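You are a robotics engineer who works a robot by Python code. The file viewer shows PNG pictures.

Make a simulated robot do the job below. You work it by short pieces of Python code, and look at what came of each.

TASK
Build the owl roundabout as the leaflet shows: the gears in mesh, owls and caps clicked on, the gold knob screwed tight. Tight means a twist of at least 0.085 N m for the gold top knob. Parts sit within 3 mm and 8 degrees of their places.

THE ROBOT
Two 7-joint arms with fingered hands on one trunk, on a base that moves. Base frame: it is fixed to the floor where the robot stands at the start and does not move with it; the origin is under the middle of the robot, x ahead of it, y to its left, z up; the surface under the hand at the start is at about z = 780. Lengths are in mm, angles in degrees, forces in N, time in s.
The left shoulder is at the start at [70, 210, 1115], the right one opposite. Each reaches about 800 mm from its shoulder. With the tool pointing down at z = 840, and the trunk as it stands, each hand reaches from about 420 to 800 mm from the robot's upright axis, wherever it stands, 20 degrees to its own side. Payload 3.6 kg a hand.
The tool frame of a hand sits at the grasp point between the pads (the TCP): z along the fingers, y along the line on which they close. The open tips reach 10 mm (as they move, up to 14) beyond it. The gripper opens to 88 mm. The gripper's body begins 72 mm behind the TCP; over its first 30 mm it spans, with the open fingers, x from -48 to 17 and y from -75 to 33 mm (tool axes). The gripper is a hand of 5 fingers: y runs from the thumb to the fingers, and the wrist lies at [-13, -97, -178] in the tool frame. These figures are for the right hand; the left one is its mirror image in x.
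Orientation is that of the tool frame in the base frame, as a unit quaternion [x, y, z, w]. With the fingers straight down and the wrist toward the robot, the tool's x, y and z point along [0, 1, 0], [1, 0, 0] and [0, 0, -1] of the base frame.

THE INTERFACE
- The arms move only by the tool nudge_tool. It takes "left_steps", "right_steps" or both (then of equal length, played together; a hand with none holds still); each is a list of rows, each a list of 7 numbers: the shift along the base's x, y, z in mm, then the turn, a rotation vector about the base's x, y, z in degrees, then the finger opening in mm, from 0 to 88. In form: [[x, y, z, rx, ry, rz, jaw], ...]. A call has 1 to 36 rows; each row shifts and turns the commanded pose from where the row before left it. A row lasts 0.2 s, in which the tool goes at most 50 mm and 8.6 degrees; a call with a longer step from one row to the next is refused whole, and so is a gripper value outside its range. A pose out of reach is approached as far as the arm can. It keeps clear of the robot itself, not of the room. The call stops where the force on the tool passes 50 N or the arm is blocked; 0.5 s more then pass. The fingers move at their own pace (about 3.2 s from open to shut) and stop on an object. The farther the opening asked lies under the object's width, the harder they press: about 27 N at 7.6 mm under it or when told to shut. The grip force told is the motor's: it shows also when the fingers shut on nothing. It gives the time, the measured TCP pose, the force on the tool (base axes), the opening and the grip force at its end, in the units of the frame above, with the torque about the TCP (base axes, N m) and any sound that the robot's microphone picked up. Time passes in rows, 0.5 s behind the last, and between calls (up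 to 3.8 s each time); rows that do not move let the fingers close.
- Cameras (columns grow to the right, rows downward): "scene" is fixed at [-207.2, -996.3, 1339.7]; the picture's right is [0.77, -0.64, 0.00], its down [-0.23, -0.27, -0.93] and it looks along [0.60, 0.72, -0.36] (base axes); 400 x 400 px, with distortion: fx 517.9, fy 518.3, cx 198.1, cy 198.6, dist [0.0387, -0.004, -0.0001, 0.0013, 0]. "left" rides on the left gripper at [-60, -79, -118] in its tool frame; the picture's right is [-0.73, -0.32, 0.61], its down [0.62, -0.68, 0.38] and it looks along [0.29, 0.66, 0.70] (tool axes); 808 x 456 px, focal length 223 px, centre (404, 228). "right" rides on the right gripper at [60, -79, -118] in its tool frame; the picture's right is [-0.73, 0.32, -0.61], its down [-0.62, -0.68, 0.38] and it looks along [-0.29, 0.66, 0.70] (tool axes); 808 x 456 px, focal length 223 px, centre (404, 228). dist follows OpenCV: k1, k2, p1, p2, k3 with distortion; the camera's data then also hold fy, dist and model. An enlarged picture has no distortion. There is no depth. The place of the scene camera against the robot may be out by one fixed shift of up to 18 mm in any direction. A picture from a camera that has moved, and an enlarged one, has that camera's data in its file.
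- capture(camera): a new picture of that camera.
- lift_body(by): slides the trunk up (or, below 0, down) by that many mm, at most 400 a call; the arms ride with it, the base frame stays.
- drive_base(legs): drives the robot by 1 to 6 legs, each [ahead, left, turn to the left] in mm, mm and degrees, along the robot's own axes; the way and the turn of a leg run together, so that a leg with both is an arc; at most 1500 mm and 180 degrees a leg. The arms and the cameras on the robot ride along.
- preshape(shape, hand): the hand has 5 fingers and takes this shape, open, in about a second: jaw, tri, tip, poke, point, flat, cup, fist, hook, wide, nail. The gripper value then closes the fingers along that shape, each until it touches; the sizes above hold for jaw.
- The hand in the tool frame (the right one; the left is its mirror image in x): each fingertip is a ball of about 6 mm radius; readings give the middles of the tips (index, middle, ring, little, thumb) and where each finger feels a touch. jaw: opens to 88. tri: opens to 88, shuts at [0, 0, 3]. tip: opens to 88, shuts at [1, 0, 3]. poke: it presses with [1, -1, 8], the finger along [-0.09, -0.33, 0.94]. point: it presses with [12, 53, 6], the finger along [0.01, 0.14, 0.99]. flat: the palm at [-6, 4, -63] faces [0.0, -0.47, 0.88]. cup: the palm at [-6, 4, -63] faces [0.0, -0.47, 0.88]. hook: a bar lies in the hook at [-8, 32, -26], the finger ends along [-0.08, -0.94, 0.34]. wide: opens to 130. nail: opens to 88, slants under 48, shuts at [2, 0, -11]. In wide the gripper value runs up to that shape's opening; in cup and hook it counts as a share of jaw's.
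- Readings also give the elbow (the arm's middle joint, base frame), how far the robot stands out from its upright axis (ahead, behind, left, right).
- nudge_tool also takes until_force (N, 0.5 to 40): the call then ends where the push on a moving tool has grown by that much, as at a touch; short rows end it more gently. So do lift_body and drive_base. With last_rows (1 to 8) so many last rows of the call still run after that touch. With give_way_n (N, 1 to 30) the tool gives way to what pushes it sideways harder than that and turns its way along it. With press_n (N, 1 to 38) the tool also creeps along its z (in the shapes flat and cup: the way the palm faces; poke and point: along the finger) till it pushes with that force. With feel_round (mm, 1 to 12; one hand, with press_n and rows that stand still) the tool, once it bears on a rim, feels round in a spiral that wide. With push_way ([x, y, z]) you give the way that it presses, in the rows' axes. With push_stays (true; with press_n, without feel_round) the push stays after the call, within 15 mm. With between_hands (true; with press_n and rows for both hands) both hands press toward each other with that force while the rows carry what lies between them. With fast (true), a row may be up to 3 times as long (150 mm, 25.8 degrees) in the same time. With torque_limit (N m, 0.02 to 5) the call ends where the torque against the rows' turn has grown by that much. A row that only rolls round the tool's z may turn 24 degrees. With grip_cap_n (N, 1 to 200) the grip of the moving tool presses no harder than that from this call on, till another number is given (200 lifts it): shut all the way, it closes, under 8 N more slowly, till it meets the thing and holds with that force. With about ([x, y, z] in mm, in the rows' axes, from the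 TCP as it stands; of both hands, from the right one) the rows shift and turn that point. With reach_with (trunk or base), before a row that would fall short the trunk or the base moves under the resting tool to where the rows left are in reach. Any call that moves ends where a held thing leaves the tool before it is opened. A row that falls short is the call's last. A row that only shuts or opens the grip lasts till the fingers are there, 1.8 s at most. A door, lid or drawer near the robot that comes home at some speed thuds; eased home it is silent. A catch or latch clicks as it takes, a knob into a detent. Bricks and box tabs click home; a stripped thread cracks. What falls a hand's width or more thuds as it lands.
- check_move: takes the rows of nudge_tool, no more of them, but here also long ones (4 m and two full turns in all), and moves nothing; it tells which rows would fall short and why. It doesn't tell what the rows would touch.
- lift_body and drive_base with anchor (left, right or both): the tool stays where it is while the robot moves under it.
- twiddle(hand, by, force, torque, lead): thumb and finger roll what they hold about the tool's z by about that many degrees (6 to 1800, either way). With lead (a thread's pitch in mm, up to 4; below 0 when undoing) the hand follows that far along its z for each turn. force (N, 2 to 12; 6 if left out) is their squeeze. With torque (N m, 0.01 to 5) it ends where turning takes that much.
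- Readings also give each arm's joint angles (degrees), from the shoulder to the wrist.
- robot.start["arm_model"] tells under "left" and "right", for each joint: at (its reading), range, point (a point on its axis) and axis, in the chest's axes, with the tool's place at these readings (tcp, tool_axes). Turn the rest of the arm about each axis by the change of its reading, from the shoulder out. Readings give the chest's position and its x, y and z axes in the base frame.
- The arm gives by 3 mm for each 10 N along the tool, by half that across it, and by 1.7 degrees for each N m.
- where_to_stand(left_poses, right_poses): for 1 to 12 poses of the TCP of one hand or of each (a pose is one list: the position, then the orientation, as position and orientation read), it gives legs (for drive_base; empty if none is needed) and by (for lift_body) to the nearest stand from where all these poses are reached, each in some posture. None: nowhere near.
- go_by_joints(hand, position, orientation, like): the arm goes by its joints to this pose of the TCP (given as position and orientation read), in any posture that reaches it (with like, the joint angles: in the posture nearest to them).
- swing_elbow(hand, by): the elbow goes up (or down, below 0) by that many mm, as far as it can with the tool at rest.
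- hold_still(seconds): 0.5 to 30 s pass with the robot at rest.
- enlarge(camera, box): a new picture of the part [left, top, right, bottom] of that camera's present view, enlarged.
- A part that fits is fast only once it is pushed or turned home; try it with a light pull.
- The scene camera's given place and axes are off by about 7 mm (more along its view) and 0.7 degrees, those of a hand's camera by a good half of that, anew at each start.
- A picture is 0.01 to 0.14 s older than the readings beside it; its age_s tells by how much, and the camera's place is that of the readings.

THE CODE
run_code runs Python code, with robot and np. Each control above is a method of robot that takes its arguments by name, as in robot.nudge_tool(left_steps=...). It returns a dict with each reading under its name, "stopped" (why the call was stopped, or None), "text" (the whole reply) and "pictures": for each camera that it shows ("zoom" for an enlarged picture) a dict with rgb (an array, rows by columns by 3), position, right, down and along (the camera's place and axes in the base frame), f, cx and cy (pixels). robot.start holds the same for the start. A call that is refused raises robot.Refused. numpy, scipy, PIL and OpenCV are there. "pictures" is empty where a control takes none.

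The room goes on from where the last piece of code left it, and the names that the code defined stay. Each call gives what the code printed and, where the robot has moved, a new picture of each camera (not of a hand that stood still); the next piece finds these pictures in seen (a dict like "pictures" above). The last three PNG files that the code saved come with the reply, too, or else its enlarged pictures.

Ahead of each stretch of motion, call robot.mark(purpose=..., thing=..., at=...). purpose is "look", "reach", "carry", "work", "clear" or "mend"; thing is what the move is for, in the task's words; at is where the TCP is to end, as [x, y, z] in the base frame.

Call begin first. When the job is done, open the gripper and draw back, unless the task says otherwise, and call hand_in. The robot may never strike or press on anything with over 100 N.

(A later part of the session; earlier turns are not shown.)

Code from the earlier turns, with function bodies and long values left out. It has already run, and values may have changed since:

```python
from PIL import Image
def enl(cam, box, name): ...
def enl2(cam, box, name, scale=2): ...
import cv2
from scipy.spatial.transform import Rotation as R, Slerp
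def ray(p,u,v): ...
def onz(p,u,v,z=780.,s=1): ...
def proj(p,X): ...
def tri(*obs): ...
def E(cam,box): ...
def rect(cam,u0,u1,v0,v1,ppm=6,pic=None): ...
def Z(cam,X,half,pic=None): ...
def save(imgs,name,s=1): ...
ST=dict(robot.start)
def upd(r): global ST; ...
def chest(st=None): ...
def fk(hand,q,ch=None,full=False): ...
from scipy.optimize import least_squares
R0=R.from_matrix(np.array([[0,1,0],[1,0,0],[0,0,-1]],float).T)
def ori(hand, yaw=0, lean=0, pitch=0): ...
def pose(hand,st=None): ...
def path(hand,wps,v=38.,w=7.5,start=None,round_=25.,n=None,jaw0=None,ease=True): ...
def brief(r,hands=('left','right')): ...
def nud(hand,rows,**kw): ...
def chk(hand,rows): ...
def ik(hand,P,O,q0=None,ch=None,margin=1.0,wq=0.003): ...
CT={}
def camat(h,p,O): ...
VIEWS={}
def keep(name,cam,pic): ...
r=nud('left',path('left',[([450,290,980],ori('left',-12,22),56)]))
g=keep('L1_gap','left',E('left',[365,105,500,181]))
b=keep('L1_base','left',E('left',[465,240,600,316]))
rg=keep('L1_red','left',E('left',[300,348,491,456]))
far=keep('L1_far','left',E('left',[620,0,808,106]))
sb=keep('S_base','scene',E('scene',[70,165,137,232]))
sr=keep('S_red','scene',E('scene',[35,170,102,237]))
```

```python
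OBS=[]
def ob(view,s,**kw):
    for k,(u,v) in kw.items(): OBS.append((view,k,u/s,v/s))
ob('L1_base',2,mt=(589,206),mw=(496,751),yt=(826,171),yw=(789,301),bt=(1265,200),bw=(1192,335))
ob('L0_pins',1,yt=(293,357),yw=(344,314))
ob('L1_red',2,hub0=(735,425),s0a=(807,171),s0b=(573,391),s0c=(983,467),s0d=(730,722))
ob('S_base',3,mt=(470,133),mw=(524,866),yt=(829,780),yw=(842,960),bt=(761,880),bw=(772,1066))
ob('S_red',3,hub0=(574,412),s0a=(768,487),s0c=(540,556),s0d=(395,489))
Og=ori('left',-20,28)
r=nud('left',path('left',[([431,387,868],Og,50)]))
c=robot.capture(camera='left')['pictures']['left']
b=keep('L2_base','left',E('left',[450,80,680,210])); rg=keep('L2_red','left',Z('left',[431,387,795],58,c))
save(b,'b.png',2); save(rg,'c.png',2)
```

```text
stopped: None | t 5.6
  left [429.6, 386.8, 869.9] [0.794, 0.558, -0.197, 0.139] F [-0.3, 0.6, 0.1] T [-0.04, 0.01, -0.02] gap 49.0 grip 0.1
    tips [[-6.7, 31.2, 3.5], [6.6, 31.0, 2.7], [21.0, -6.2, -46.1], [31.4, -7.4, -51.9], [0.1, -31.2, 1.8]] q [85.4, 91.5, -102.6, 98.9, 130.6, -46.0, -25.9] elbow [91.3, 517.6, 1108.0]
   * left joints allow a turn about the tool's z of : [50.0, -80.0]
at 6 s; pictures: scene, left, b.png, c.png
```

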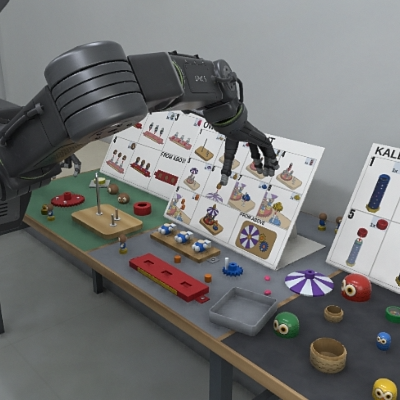

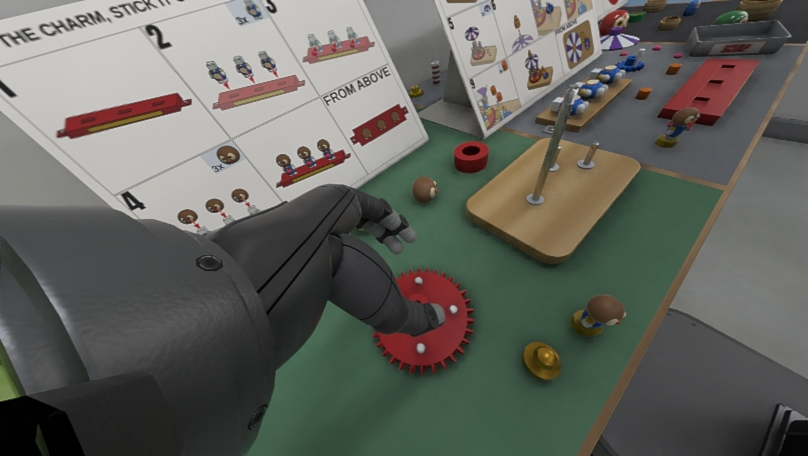

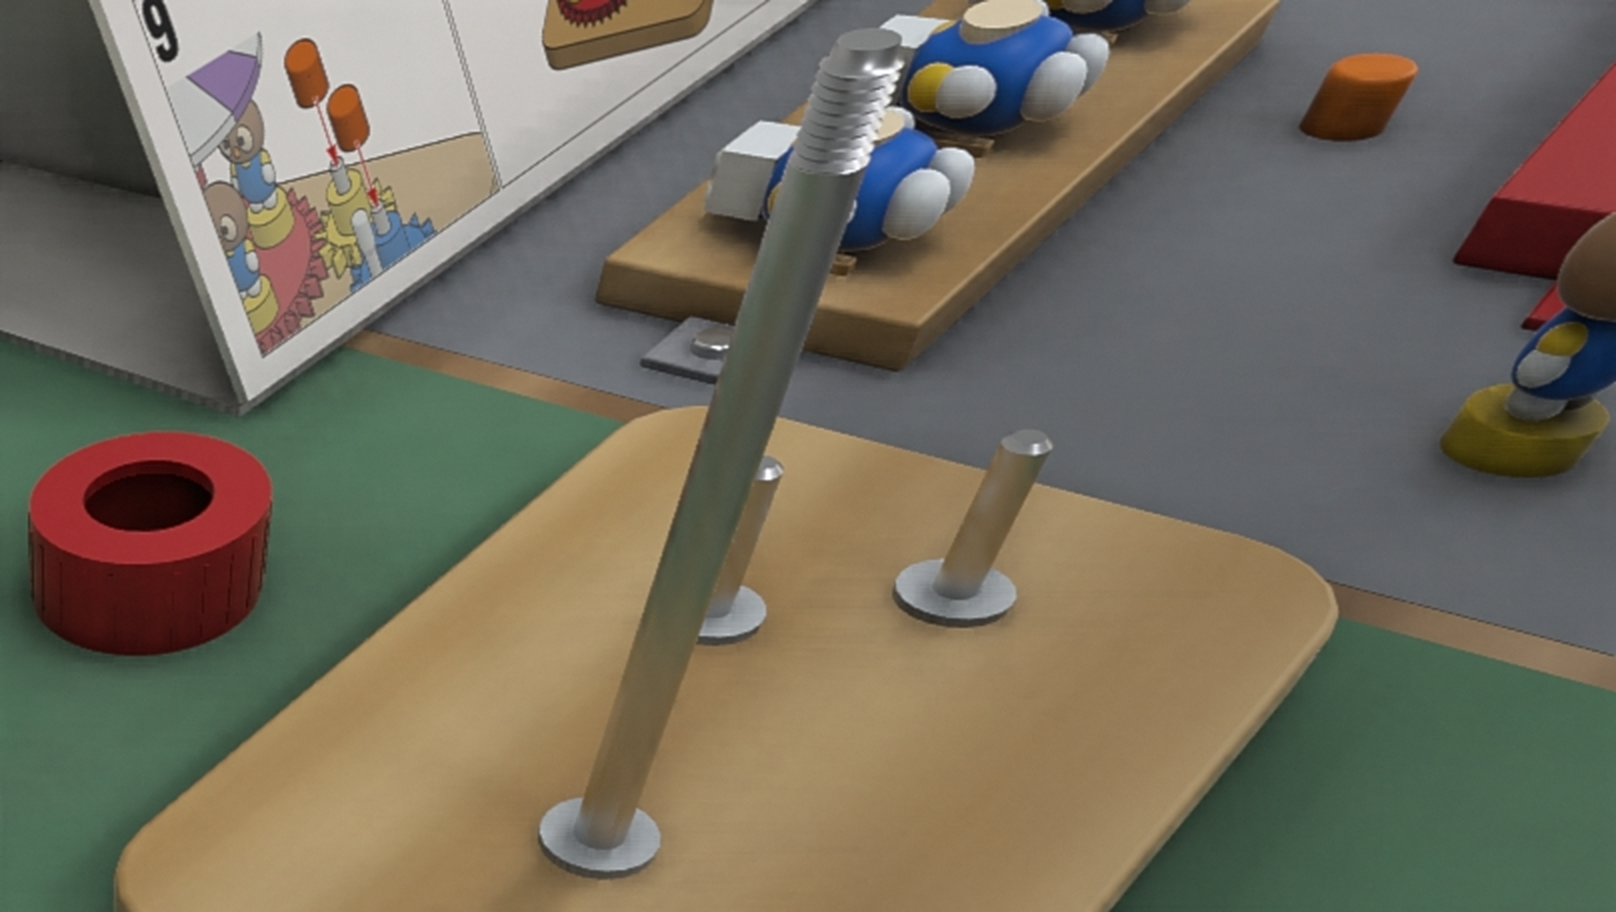

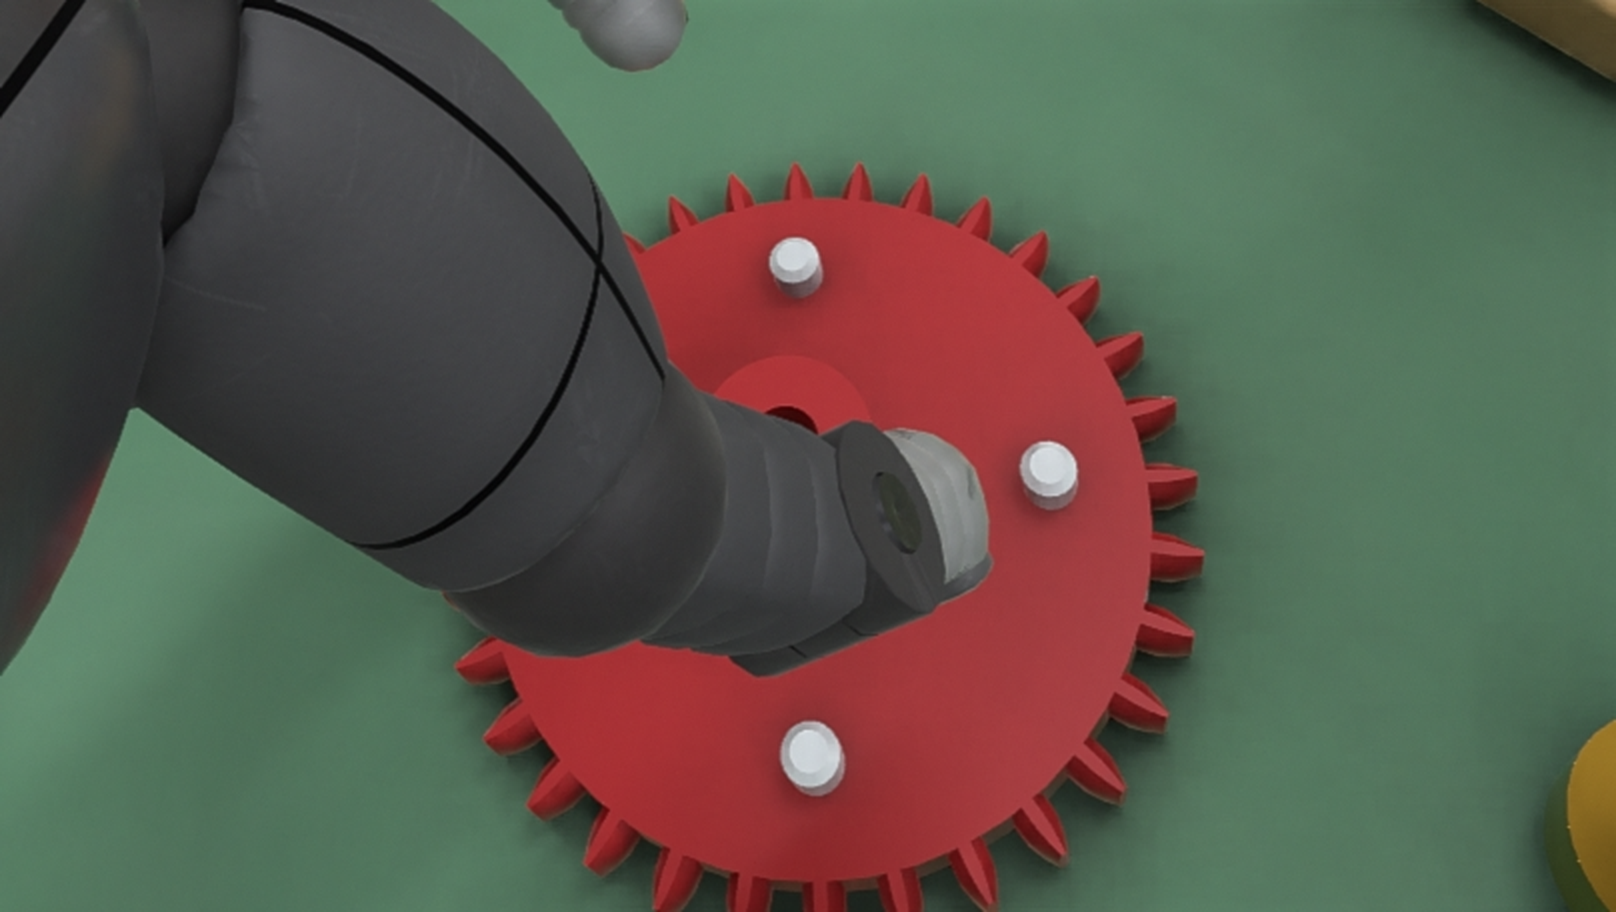

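```python
ob('L2_base',2,mt=(869,41),mw=(600,833),yt=(768,463),bt=(1028,437),bw=(955,589))
ob('L2_red',2,s0a=(794,257),s0c=(1049,465),s0d=(811,753))
g2=keep('L2_gap','left',E('left',[365,45,500,121])); k2=keep('L2_knob','left',E('left',[490,285,667,385]))
save(g2,'a.png',2); save(k2,'b.png',2)
CORR={'left':np.zeros(6),'right':np.zeros(6),'scene':np.zeros(6)}
def cor(pic,cam,c=None,extra=None):
    c=CORR[cam] if c is None else c
    M=np.stack([pic['right'],pic['down'],pic['along']],1); pos=pic['position']+M@c[:3]
    M=M@R.from_rotvec(c[3:],degrees=True).as_matrix()
    if extra is not None:
        pos=pos+extra[:3]; M=R.from_rotvec(extra[3:],degrees=True).as_matrix()@M
    q=dict(pic); q.update(position=pos,right=M[:,0],down=M[:,1],along=M[:,2]); return q
PT={}; VERT=[('mt','mw'),('yt','yw'),('bt','bw')]; SAMEZ=[('mw','yw'),('mw','bw'),('yt','bt'),('s0a','s0b'),('s0a','s0c'),('s0a','s0d')]
def bundle(verbose=True,sp=0.3,sa=0.08):
    global EXTRA
    names=sorted({o[1] for o in OBS}); cams=['left','right','scene']
    stations=sorted({o[0].split('_')[0] for o in OBS if VIEWS[o[0]]['cam']!='scene'})
    X0=[]
    for n in names:
        oo=[(cor(VIEWS[v]['pic'],VIEWS[v]['cam']),u,w) for v,k,u,w in OBS if k==n]
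        X0.append(PT[n] if n in PT else (tri(*oo)[0] if len(oo)>1 else onz(*oo[0],795)))
    x0=np.r_[np.concatenate([CORR[c] for c in cams]),np.zeros(6*len(stations)),np.ravel(X0)]
    ns=18+6*len(stations)
    def f(x):
        C={c:x[6*i:6*i+6] for i,c in enumerate(cams)}; Ex={s:x[18+6*i:24+6*i] for i,s in enumerate(stations)}; X=dict(zip(names,x[ns:].reshape(-1,3))); res=[]
        pics={v:cor(VIEWS[v]['pic'],VIEWS[v]['cam'],C[VIEWS[v]['cam']],Ex.get(v.split('_')[0])) for v in {o[0] for o in OBS}}
        for v,k,u,w in OBS: res+=list((proj(pics[v],X[k])-[u,w])/0.8)
        for c in cams: res+=list(C[c][:3]/(12 if c=='scene' else 3))+list(C[c][3:]/(0.6 if c=='scene' else 0.35))
        for s in stations: res+=list(Ex[s][:3]/sp)+list(Ex[s][3:]/sa)
        for a,b in VERT:
            if a in X and b in X: res+=list((X[a]-X[b])[:2]/0.1)
        for a,b in SAMEZ:
            if a in X and b in X: res.append((X[a]-X[b])[2]/0.1)
        return np.array(res)
    s=least_squares(f,x0,loss='soft_l1',f_scale=2.); x=s.x
    cov=np.linalg.pinv(s.jac.T@s.jac); sd=np.sqrt(np.diag(cov))
    for i,c in enumerate(cams): CORR[c]=x[6*i:6*i+6].copy(); print(c,CORR[c],'+-',sd[6*i:6*i+6])
    EXTRA={st:x[18+6*i:24+6*i] for i,st in enumerate(stations)}
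    for i,n in enumerate(names):
        PT[n]=x[ns+3*i:ns+3*i+3].copy()
        if verbose: print(n,PT[n],'+-',sd[ns+3*i:ns+3*i+3])
    e=s.fun[:2*len(OBS)].reshape(-1,2)*0.8; print('rms px',np.sqrt((e**2).mean()),[(o[0],o[1],ee.round(1).tolist()) for o,ee in zip(OBS,e) if np.abs(ee).max()>1.5])
    if verbose: print(EXTRA)
bundle()
for v in('L0_pins','L1_base','L2_base'):
    p,O=VIEWS[v]['pose']; c_=VIEWS[v]['pic']; print(O.inv().apply(c_['position']-p))
```

```text
left [-2.01  0.86 -3.79 -0.05 -0.24 -0.69] +- [2.73 2.72 2.66 0.12 0.15 0.17]
right [ 0. -0. -0. -0.  0. -0.] +- [3.   3.   3.   0.35 0.35 0.35]
scene [ 12.53 -10.4  -12.8   -0.01  -0.3   -0.1 ] +- [6.68 5.13 8.44 0.2  0.22 0.17]
bt [424.8  111.7  826.92] +- [3.06 2.44 2.29]
bw [424.76 111.71 796.91] +- [3.06 2.44 2.28]
hub0 [430.29 392.05 805.02] +- [2.78 2.29 2.48]
mt [434.51 203.58 917.45] +- [2.92 2.33 2.43]
mw [434.52 203.59 796.93] +- [2.92 2.34 2.28]
s0a [454.77 371.58 791.28] +- [2.75 2.22 2.4 ]
s0b [450.04 416.43 791.28] +- [2.75 2.24 2.4 ]
s0c [410.15 366.86 791.28] +- [2.82 2.32 2.4 ]
s0d [405.24 411.65 791.28] +- [2.81 2.31 2.4 ]
yt [453.21 139.42 826.94] +- [2.98 2.37 2.29]
yw [453.2  139.38 796.93] +- [2.99 2.36 2.28]
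rms px 0.4621937577168772 [('L2_base', 'yt', [-2.8, -0.5])]
{'L0': array([-0.23, -0.1 , -0.04, -0.03,  0.08,  0.04]), 'L1': array([ 0.37,  0.15, -0.07,  0.08, -0.08,  0.05]), 'L2': array([-0.11, -0.04,  0.1 , -0.08, -0.01, -0.03])}
[ -59.87  -78.83 -117.95]
[ -60.48  -81.81 -119.24]
[ -59.46  -80.37 -116.26]
at 6 s; pictures: a.png, b.png
```

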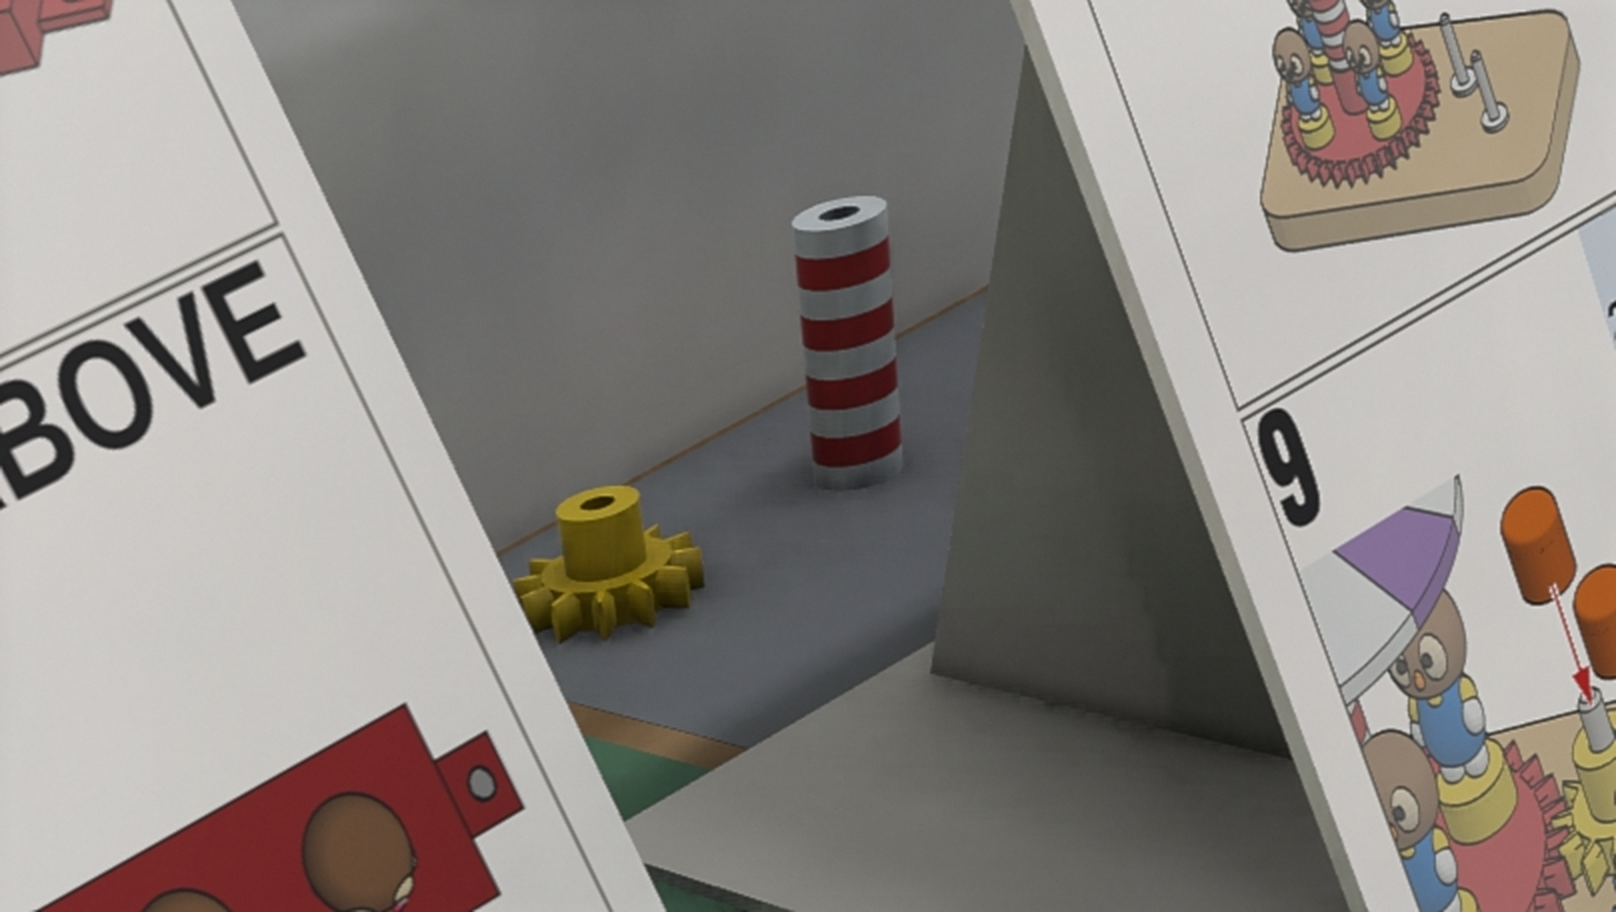

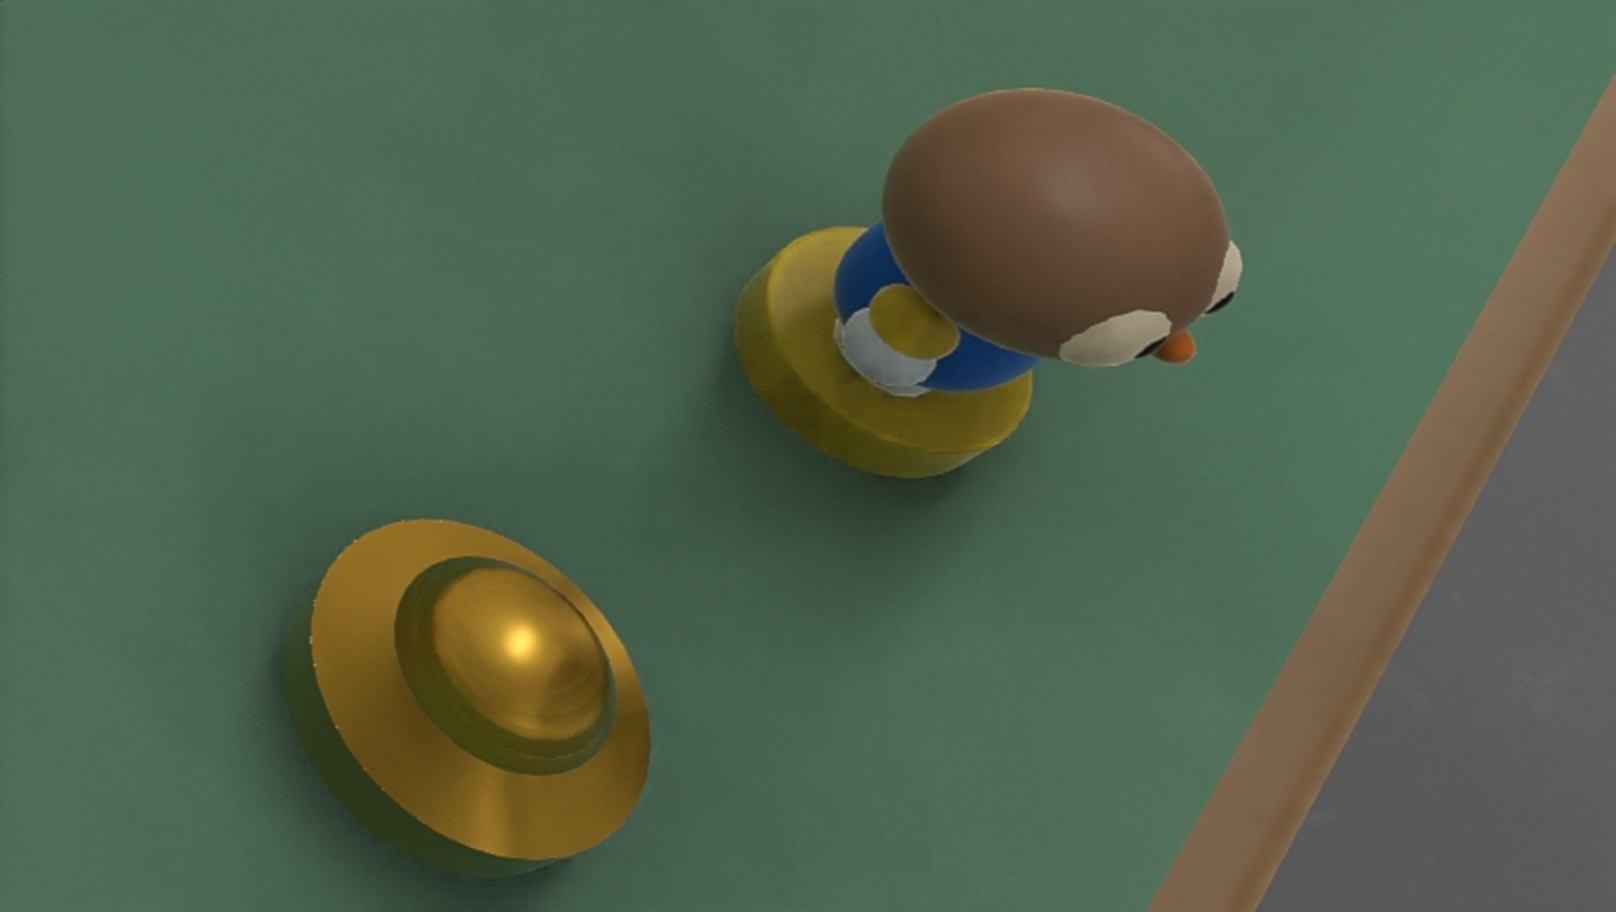

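```python
rr=robot.capture(camera='left'); print({k:v for k,v in rr.items() if k!='pictures'})
c=rr['pictures']['left']
def tool_from_cam(h,c=None):
    c=c or robot.capture(camera=h)['pictures'][h]
    M=np.stack([c['right'],c['down'],c['along']],1); O=R.from_matrix(M@CT[h][1].T); return c['position']-O.apply(CT[h][0]),O
p,O=tool_from_cam('left',c); print(p,O.as_quat().round(4).tolist(),(O*Og.inv()).as_rotvec(degrees=True))
p1,O1=tool_from_cam('left',VIEWS['L1_base']['pic']); print(p1,(O1*ori('left',-12,22).inv()).as_rotvec(degrees=True))
def canvas(pic,s=2): return cv2.resize(pic['rgb'],None,fx=s,fy=s,interpolation=cv2.INTER_CUBIC)
def dpoly(im,pic,X,s=2,col=(0,255,0),closed=True):
    uv=proj(pic,X)*s-0.5; cv2.polylines(im,[np.round(uv*16).astype(np.int32)],closed,col,1,cv2.LINE_AA,4)
def circ(C,r,n=(0,0,1),m=60):
    n=np.array(n,float); n/=np.linalg.norm(n); a=np.cross([0,1,0] if abs(n[1])<0.9 else [1,0,0],n); a/=np.linalg.norm(a); b=np.cross(n,a); t=np.linspace(0,2*np.pi,m,endpoint=False)
    return np.array(C,float)+r*(np.cos(t)[:,None]*a+np.sin(t)[:,None]*b)
def dball(im,pic,C,r,s=2,col=(0,255,0)): dpoly(im,pic,circ(C,r,np.array(C)-pic['position']),s,col)
z=E('left',[310,190,560,345]); im=canvas(z)
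for t in ST['left_fingertips']:
    dball(im,z,p+O.apply(t),6,col=(255,255,0)); dball(im,cor(z,'left'),p+O.apply(t),6)
save(im,'a.png')
z2=Z('scene',p+[-15,-15,0],70); im=canvas(z2,3)
for t in ST['left_fingertips']: dball(im,cor(z2,'scene'),p+O.apply(t),6,3)
pr,Or=pose('right'); z3=Z('scene',pr+[-15,-15,10],75); im2=canvas(z3,3)
for t in ST['right_fingertips']: dball(im2,cor(z3,'scene'),pr+Or.apply(t),6,3)
save([im,im2],'b.png',0.75)
```

```text
{'stopped': None, 'text': 'taken', 'taken': ''}
[427.91 386.99 868.14] [0.7941, 0.558, -0.1971, 0.1385] [ 0.12 -0.04  0.19]
[447.58 289.41 981.43] [-0.27 -0.13  0.11]
at 6 s; pictures: a.png, b.png
```

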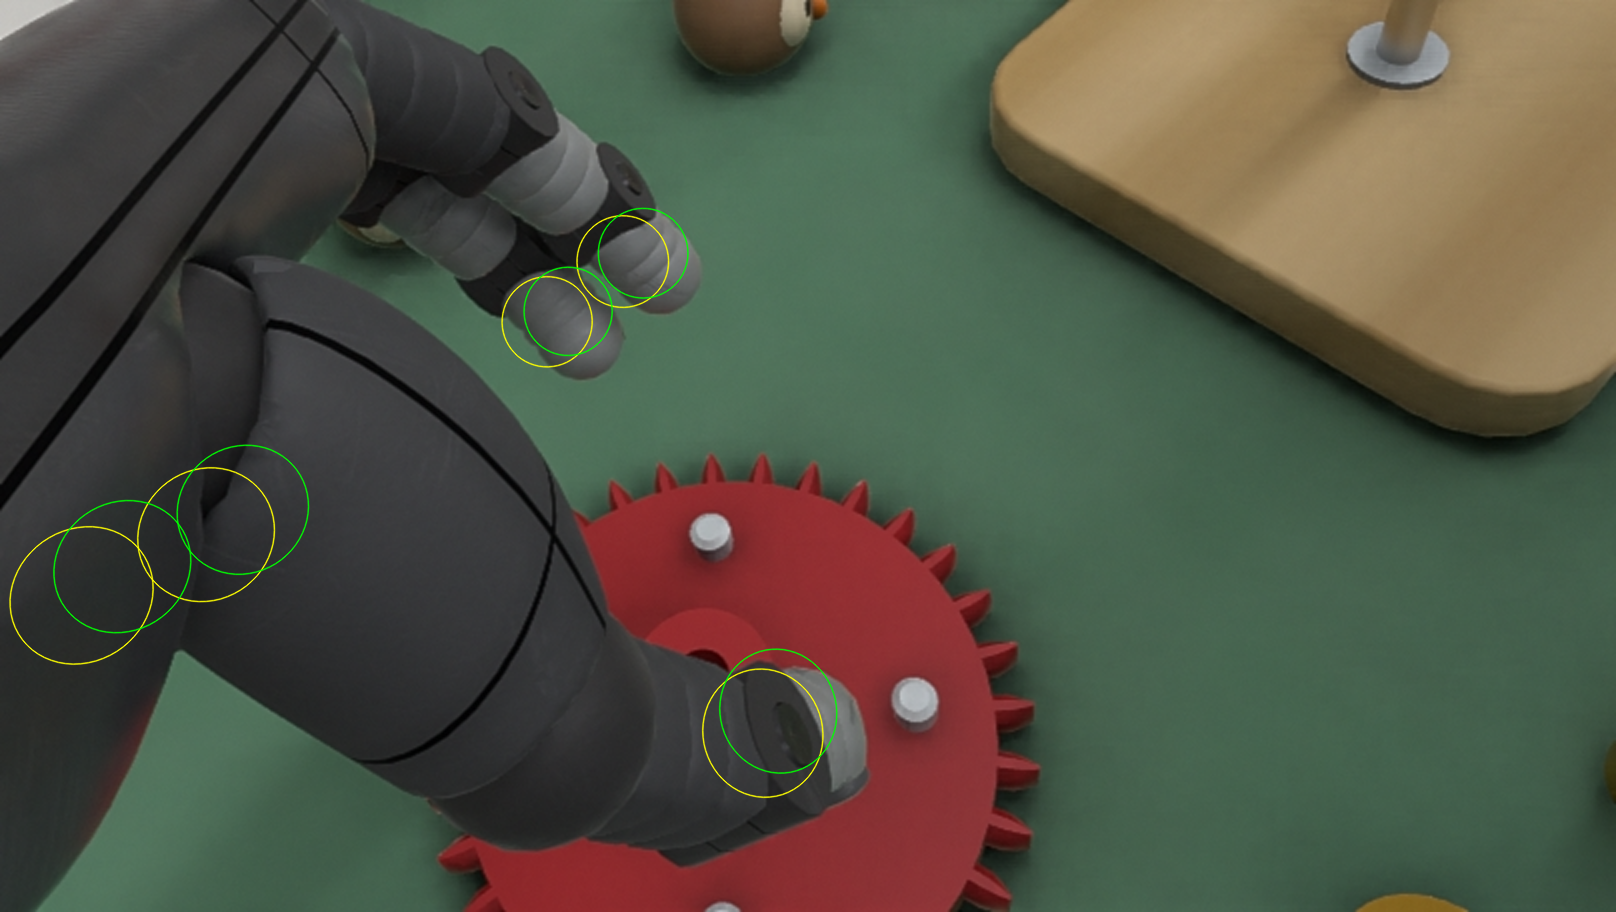

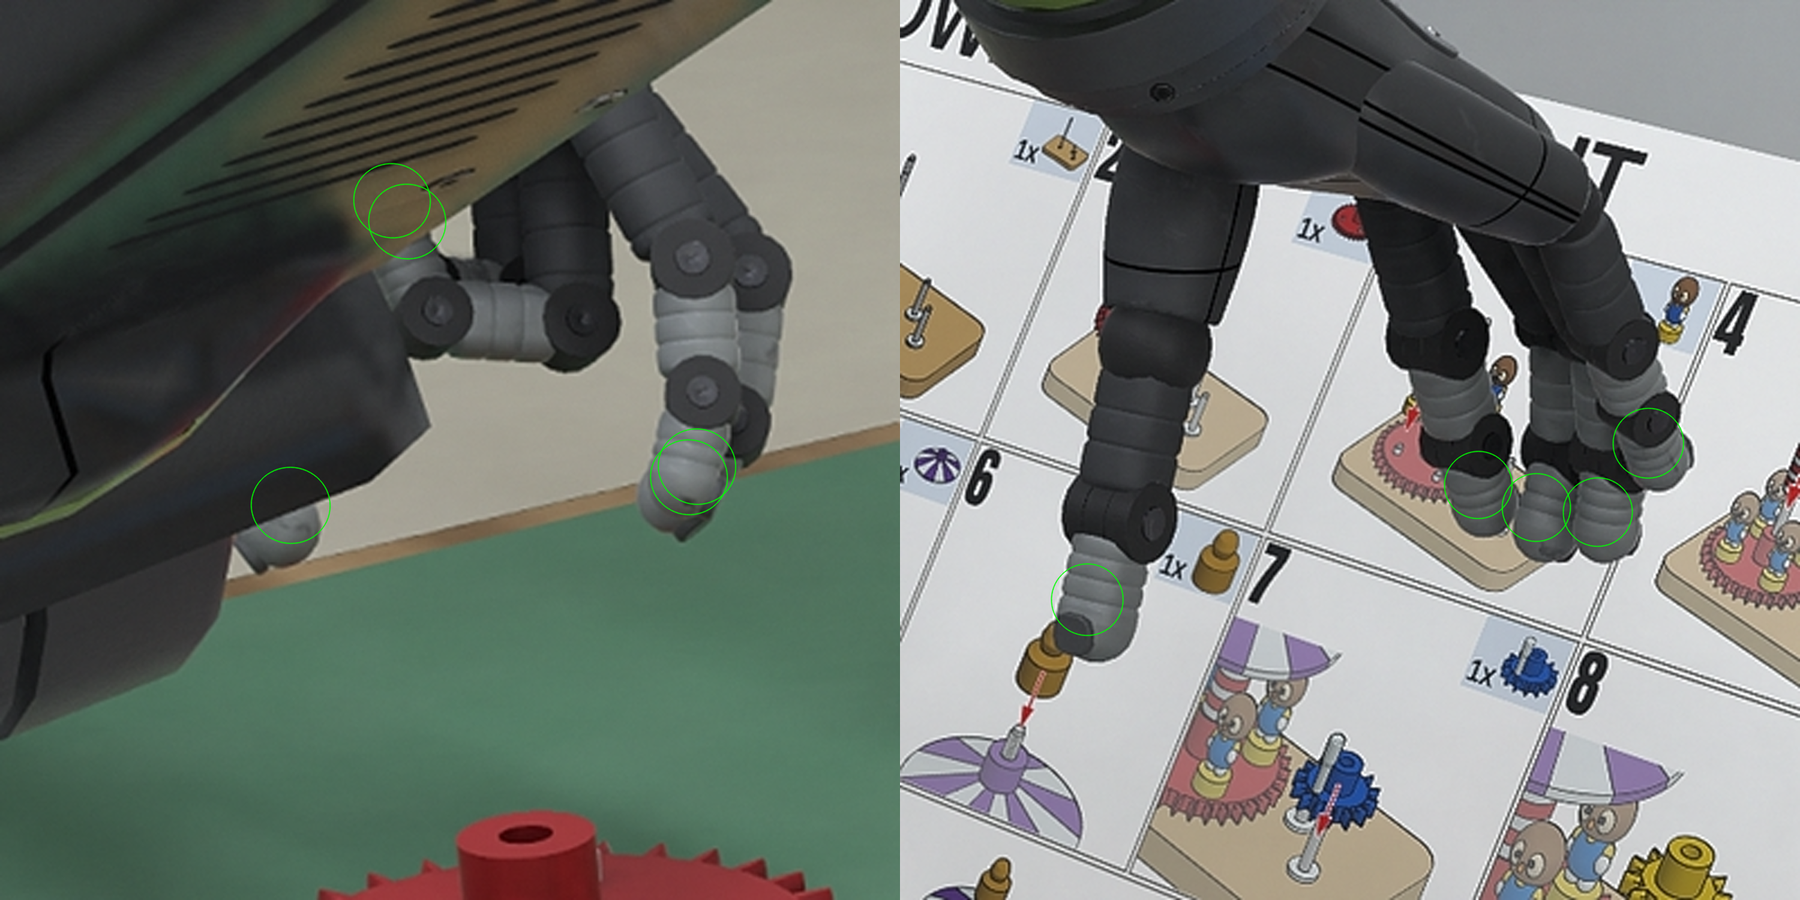

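```python
r=upd(robot.hold_still(seconds=0.5)); brief(r); print(r['chest position'],r['chest axes'])
p,O=tool_from_cam('left'); print(p,O.as_quat().round(4).tolist())
p,O=tool_from_cam('right'); print(p,O.as_quat().round(4).tolist())
print(fk('left',r['left_joint angles'])[0],fk('right',r['right_joint angles'])[0])
```

```text
stopped: None | t 6.1
  left [429.8, 386.8, 869.7] [0.794, 0.558, -0.197, 0.138] F [-0.4, 0.6, 0.4] T [0.0, 0.01, -0.02] gap 49.0 grip 0.0
    tips [[-6.7, 31.2, 3.5], [6.6, 31.0, 2.7], [21.0, -6.2, -46.1], [31.4, -7.4, -51.9], [0.1, -31.2, 1.8]] q [85.4, 91.5, -102.5, 99.0, 130.4, -45.9, -25.7] elbow [91.3, 517.6, 1108.0]
  right [443.0, -354.4, 1053.1] [0.708, 0.707, 0.0, -0.001] F [-0.1, -0.3, -0.2] T [0.01, -0.01, 0.01] gap 87.5 grip 0.0
    tips [[4.7, 48.8, 2.1], [-8.8, 49.7, 3.1], [-22.7, 50.5, 0.6], [-36.0, 47.7, -15.8], [-0.2, -49.4, 1.5]] q [9.0, 118.2, -2.2, 122.7, 96.3, -49.8, 37.1] elbow [73.6, -481.5, 1264.8]
   * left_mean force : [0.22, -0.03, -0.37]
   * right_mean force : [-0.12, 0.06, 0.06]
[2.0, -0.0, 1114.9] [[1.0, 0.0, -0.0015], [0.0, 1.0, -0.0003], [0.0015, 0.0003, 1.0]]
[427.95 386.95 867.96] [0.7941, 0.5584, -0.1968, 0.1377]
[ 443.55 -354.54 1055.37] [0.7079, 0.7063, -0.0005, -0.0021]
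[428.57 387.46 870.09] [ 440.79 -354.83 1054.73]
at 6 s; pictures: scene
```

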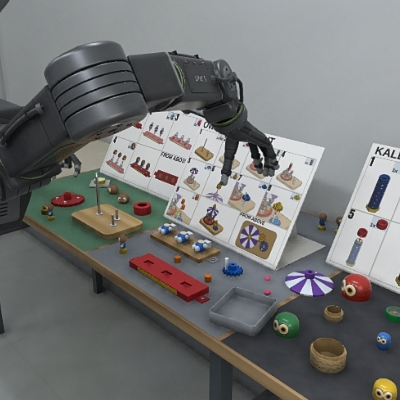

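```python
CT['left']=(np.array([-60.,-79.5,-118.]),CT['left'][1]); CT['right']=(np.array([60.,-79.5,-118.]),CT['right'][1])
keep('L2_tips','left',z); keep('S_lt','scene',z2); keep('S_rt','scene',z3)
# independent estimates of the TCP at each station (reading, command)
STP={'L0':[[564.1,67.9,1011.3],[563.9,67.9,1011.0]],'L1':[[450.5,288.8,980.0],[450,290,980]],'L2':[[429.7,386.8,869.8],[430.5,388.2,868]]}
# fingertip sightings: view, station (or fixed pose), tip in tool frame, pixel
TIPO=[]
lt=ST['left_fingertips']; rt=ST['right_fingertips']
for t,(u,v) in zip((lt[0],lt[1],lt[4]),((657,270),(581,336),(805,735))): TIPO.append(('L2_tips','L2',t,u/2,v/2))
for t,(u,v) in zip((lt[0],lt[4]),((678,497),(280,530))): TIPO.append(('S_lt','L2',t,u/2.25,v/2.25))
for t,(u,v) in zip(rt,((759,456),(707,528),(649,528),(583,503),(201,624))): TIPO.append(('S_rt',(np.array([443.8,-355.2,1054.1]),R0),t,u/2.25,v/2.25))
ZP={'hub0':(808,1.0)}
def bundle(verbose=True,sp=0.8,sa=0.12,show=None):
    global EXTRA
    names=sorted({o[1] for o in OBS}); cams=['left','right','scene']
    allv={o[0] for o in OBS}|{o[0] for o in TIPO}
    stv={v.split('_')[0]:v for v in sorted(allv) if VIEWS[v]['cam']!='scene'}; stations=sorted(stv)
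    stp={s:tool_from_cam(VIEWS[stv[s]]['cam'],VIEWS[stv[s]]['pic']) for s in stations}
    X0=[]
    for n in names:
        oo=[(cor(VIEWS[v]['pic'],VIEWS[v]['cam']),u,w) for v,k,u,w in OBS if k==n]
        X0.append(PT[n] if n in PT else (tri(*oo)[0] if len(oo)>1 else onz(*oo[0],795)))
    x0=np.r_[np.concatenate([CORR[c] for c in cams]),np.zeros(6*len(stations)),np.ravel(X0)]
    ns=18+6*len(stations)
    def f(x):
        C={c:x[6*i:6*i+6] for i,c in enumerate(cams)}; Ex={s:x[18+6*i:24+6*i] for i,s in enumerate(stations)}; X=dict(zip(names,x[ns:].reshape(-1,3))); res=[]
        pics={v:cor(VIEWS[v]['pic'],VIEWS[v]['cam'],C[VIEWS[v]['cam']],Ex.get(v.split('_')[0])) for v in allv}
        for v,k,u,w in OBS: res+=list((proj(pics[v],X[k])-[u,w])/0.8)
        for v,s,t,u,w in TIPO:
            p_,O_=(stp[s][0]+Ex[s][:3],stp[s][1]) if isinstance(s,str) else s
            Y=p_+O_.apply(t); d=np.linalg.norm(Y-pics[v]['position']); res+=list((proj(pics[v],Y)-[u,w])*d/pics[v]['f']/1.3)
        for c in cams: res+=list(C[c][:3]/(12 if c=='scene' else 3))+list(C[c][3:]/(0.6 if c=='scene' else 0.35))
        for s in stations:
            k=LOOSE.get(s,1)
            res+=list(Ex[s][:3]/sp/k)+list(Ex[s][3:]/sa/k)
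            for m in STP.get(s,[]): res+=list((stp[s][0]+Ex[s][:3]-m)/1.1/k)
        for a,b in VERT:
            if a in X and b in X: res+=list((X[a]-X[b])[:2]/0.1)
        for a,b in SAMEZ:
            if a in X and b in X: res.append((X[a]-X[b])[2]/0.1)
        for a,(z_,s_) in ZP.items(): res.append((X[a][2]-z_)/s_)
        return np.array(res)
    s=least_squares(f,x0,loss='soft_l1',f_scale=2.); x=s.x
    cov=np.linalg.pinv(s.jac.T@s.jac); sd=np.sqrt(np.diag(cov))
    for i,c in enumerate(cams): CORR[c]=x[6*i:6*i+6].copy(); print(c,CORR[c],'+-',sd[6*i:6*i+6])
    EXTRA={st:x[18+6*i:24+6*i] for i,st in enumerate(stations)}
    for i,n in enumerate(names):
        PT[n]=x[ns+3*i:ns+3*i+3].copy()
        if verbose and (show is None or n in show): print(n,PT[n],'+-',sd[ns+3*i:ns+3*i+3])
    e=s.fun[:2*len(OBS)].reshape(-1,2)*0.8; print('rms px',np.sqrt((e**2).mean()),[(o[0],o[1],ee.round(1).tolist()) for o,ee in zip(OBS,e) if np.abs(ee).max()>1.5])
    if verbose: print('tips mm',(s.fun[2*len(OBS):2*len(OBS)+2*len(TIPO)]*1.3).round(1)); print({s_:stp[s_][0]+EXTRA[s_][:3] for s_ in stations},EXTRA)
LOOSE={}
OBS[:]=[o for o in OBS if not(o[0]=='L2_base' and o[1]=='yt')]
ob('L2_gap',2,yg=(598,502)); ob('L1_gap',1,yg=(385.5,171))
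bundle()
def V(name): return cor(VIEWS[name]['pic'],VIEWS[name]['cam'],None,EXTRA.get(name.split('_')[0]))
print('sleeve',onz(V('L2_gap'),858,474,780,2),onz(V('L2_gap'),839,213,840,2),'wall',onz(V('L2_gap'),500,551,780,2),onz(V('L2_gap'),988,287,780,2))
```

```text
left [-4.92 -2.11 -3.65 -0.01 -0.2  -0.46] +- [0.75 0.77 1.17 0.13 0.14 0.13]
right [ 0.  0. -0.  0. -0.  0.] +- [3.   3.   3.   0.35 0.35 0.35]
scene [  7.55 -17.09  -7.13  -0.13  -0.06  -0.01] +- [3.47 2.85 6.55 0.14 0.16 0.16]
bt [427.98 113.55 830.21] +- [0.98 0.99 0.66]
bw [427.94 113.56 800.32] +- [0.98 0.99 0.67]
hub0 [434.58 392.51 808.13] +- [0.88 0.9  0.74]
mt [437.95 204.82 920.47] +- [0.86 0.84 0.75]
mw [437.98 204.84 800.32] +- [0.87 0.84 0.66]
s0a [458.91 372.05 794.42] +- [0.85 0.84 0.76]
s0b [454.35 416.75 794.42] +- [0.91 0.93 0.77]
s0c [414.39 367.51 794.42] +- [0.88 0.84 0.76]
s0d [409.66 412.2  794.41] +- [0.9  0.91 0.76]
yg [868.77  27.63 802.19] +- [2.88 2.61 1.81]
yt [456.42 141.02 830.22] +- [0.9  0.96 0.66]
yw [456.39 140.97 800.32] +- [0.91 0.96 0.67]
rms px 0.2501912381166935 []
tips mm [  0.4   0.9   0.5  -0.2  -0.4   0.3   0.9  -1.6  -0.7  -0.5 -29.8   8.4  -9.8  -0.5  11.5   0.4  31.6  -7.3   0.3  -0.2]
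{'L0': array([ 564.18,   68.04, 1011.2 ]), 'L1': array([449.85, 289.42, 980.67]), 'L2': array([429.23, 387.04, 868.37])} {'L0': array([-0.59,  0.01, -0.05,  0.05,  0.03,  0.02]), 'L1': array([ 1.59,  0.05, -0.66,  0.05,  0.01,  0.06]), 'L2': array([ 0.67,  0.18,  0.33, -0.15, -0.02, -0.01])}
sleeve [872.82 -50.4  780.  ] [844.15 -24.39 840.  ] wall [925.23  14.43 780.  ] [ 931.46 -152.08  780.  ]
at 6 s; pictures: none, as the robot has not moved
```

```python
TIPO[:]=[t for t in TIPO if t[0]!='S_rt']
for t,(u,v) in zip(rt,((583,503),(649,528),(707,528),(759,456),(201,624))): TIPO.append(('S_rt',(np.array([443.8,-355.2,1054.1]),R0),t,u/2.25,v/2.25))
bundle()
v=V('L1_red'); im=canvas(v); H=PT['hub0']
dpoly(im,v,circ(H,11)); dpoly(im,v,circ(H,4.3)); dpoly(im,v,circ(H-[0,0,20],45)); dpoly(im,v,circ(H-[0,0,20],51.5))
for k in 'abcd': dpoly(im,v,circ(PT['s0'+k]-[0,0,1.3],3.5))
save(im,'a.png')
v=V('L2_base'); im=canvas(v)
dpoly(im,v,circ(PT['mt']-[0,0,14],4)); dpoly(im,v,circ(PT['mt'],3)); dpoly(im,v,circ(PT['mw'],4)); dpoly(im,v,circ(PT['bw'],3.25)); dpoly(im,v,circ(PT['bw'],9))
save(im,'b.png')
print('sleeve',onz(V('L2_gap'),858,474,780,2),[onz(V('L2_gap'),839,213,z_,2) for z_ in (828,830,832)],'wall',onz(V('L2_gap'),500,551,780,2),onz(V('L2_gap'),988,287,780,2))
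```

```text
left [-4.88 -2.34 -4.05 -0.02 -0.17 -0.42] +- [0.74 0.75 1.13 0.13 0.14 0.13]
right [-0. -0.  0. -0. -0. -0.] +- [3.   3.   3.   0.35 0.35 0.35]
scene [  6.06 -16.51 -12.84  -0.11   0.03   0.02] +- [3.48 2.79 5.3  0.14 0.16 0.15]
bt [427.67 113.13 830.08] +- [0.98 0.9  0.64]
bw [427.64 113.13 800.12] +- [0.98 0.9  0.64]
hub0 [434.53 392.57 808.12] +- [0.88 0.9  0.74]
mt [437.75 204.57 920.62] +- [0.86 0.79 0.74]
mw [437.78 204.58 800.13] +- [0.87 0.79 0.63]
s0a [458.89 372.08 794.34] +- [0.85 0.84 0.75]
s0b [454.36 416.86 794.34] +- [0.91 0.93 0.76]
s0c [414.28 367.57 794.34] +- [0.87 0.84 0.75]
s0d [409.58 412.34 794.33] +- [0.89 0.91 0.76]
yg [869.51  26.5  801.68] +- [2.72 2.52 1.76]
yt [456.2  140.63 830.09] +- [0.9  0.88 0.64]
yw [456.16 140.58 800.12] +- [0.91 0.88 0.64]
rms px 0.25867935925594476 []
tips mm [ 0.3  1.   0.5 -0.1 -0.5  0.3  0.9 -1.5 -0.5 -0.4  0.9 -0.2 -0.5 -0.6  0.2  0.2  0.   0.8 -0.1 -0.5]
{'L0': array([ 564.19,   67.93, 1011.15]), 'L1': array([449.83, 289.42, 980.71]), 'L2': array([429.24, 387.13, 868.38])} {'L0': array([-0.57, -0.1 , -0.09,  0.02,  0.02,  0.02]), 'L1': array([ 1.57,  0.04, -0.62,  0.06,  0.01,  0.05]), 'L2': array([ 0.67,  0.28,  0.35, -0.12, -0.02, -0.01])}
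sleeve [872.07 -50.4  780.  ] [array([878.6, -56.5, 828. ]), array([872.75, -51.16, 830.  ]), array([866.89, -45.82, 832.  ])] wall [924.61  14.31 780.  ] [ 930.36 -151.83  780.  ]
at 6 s; pictures: a.png, b.png
```

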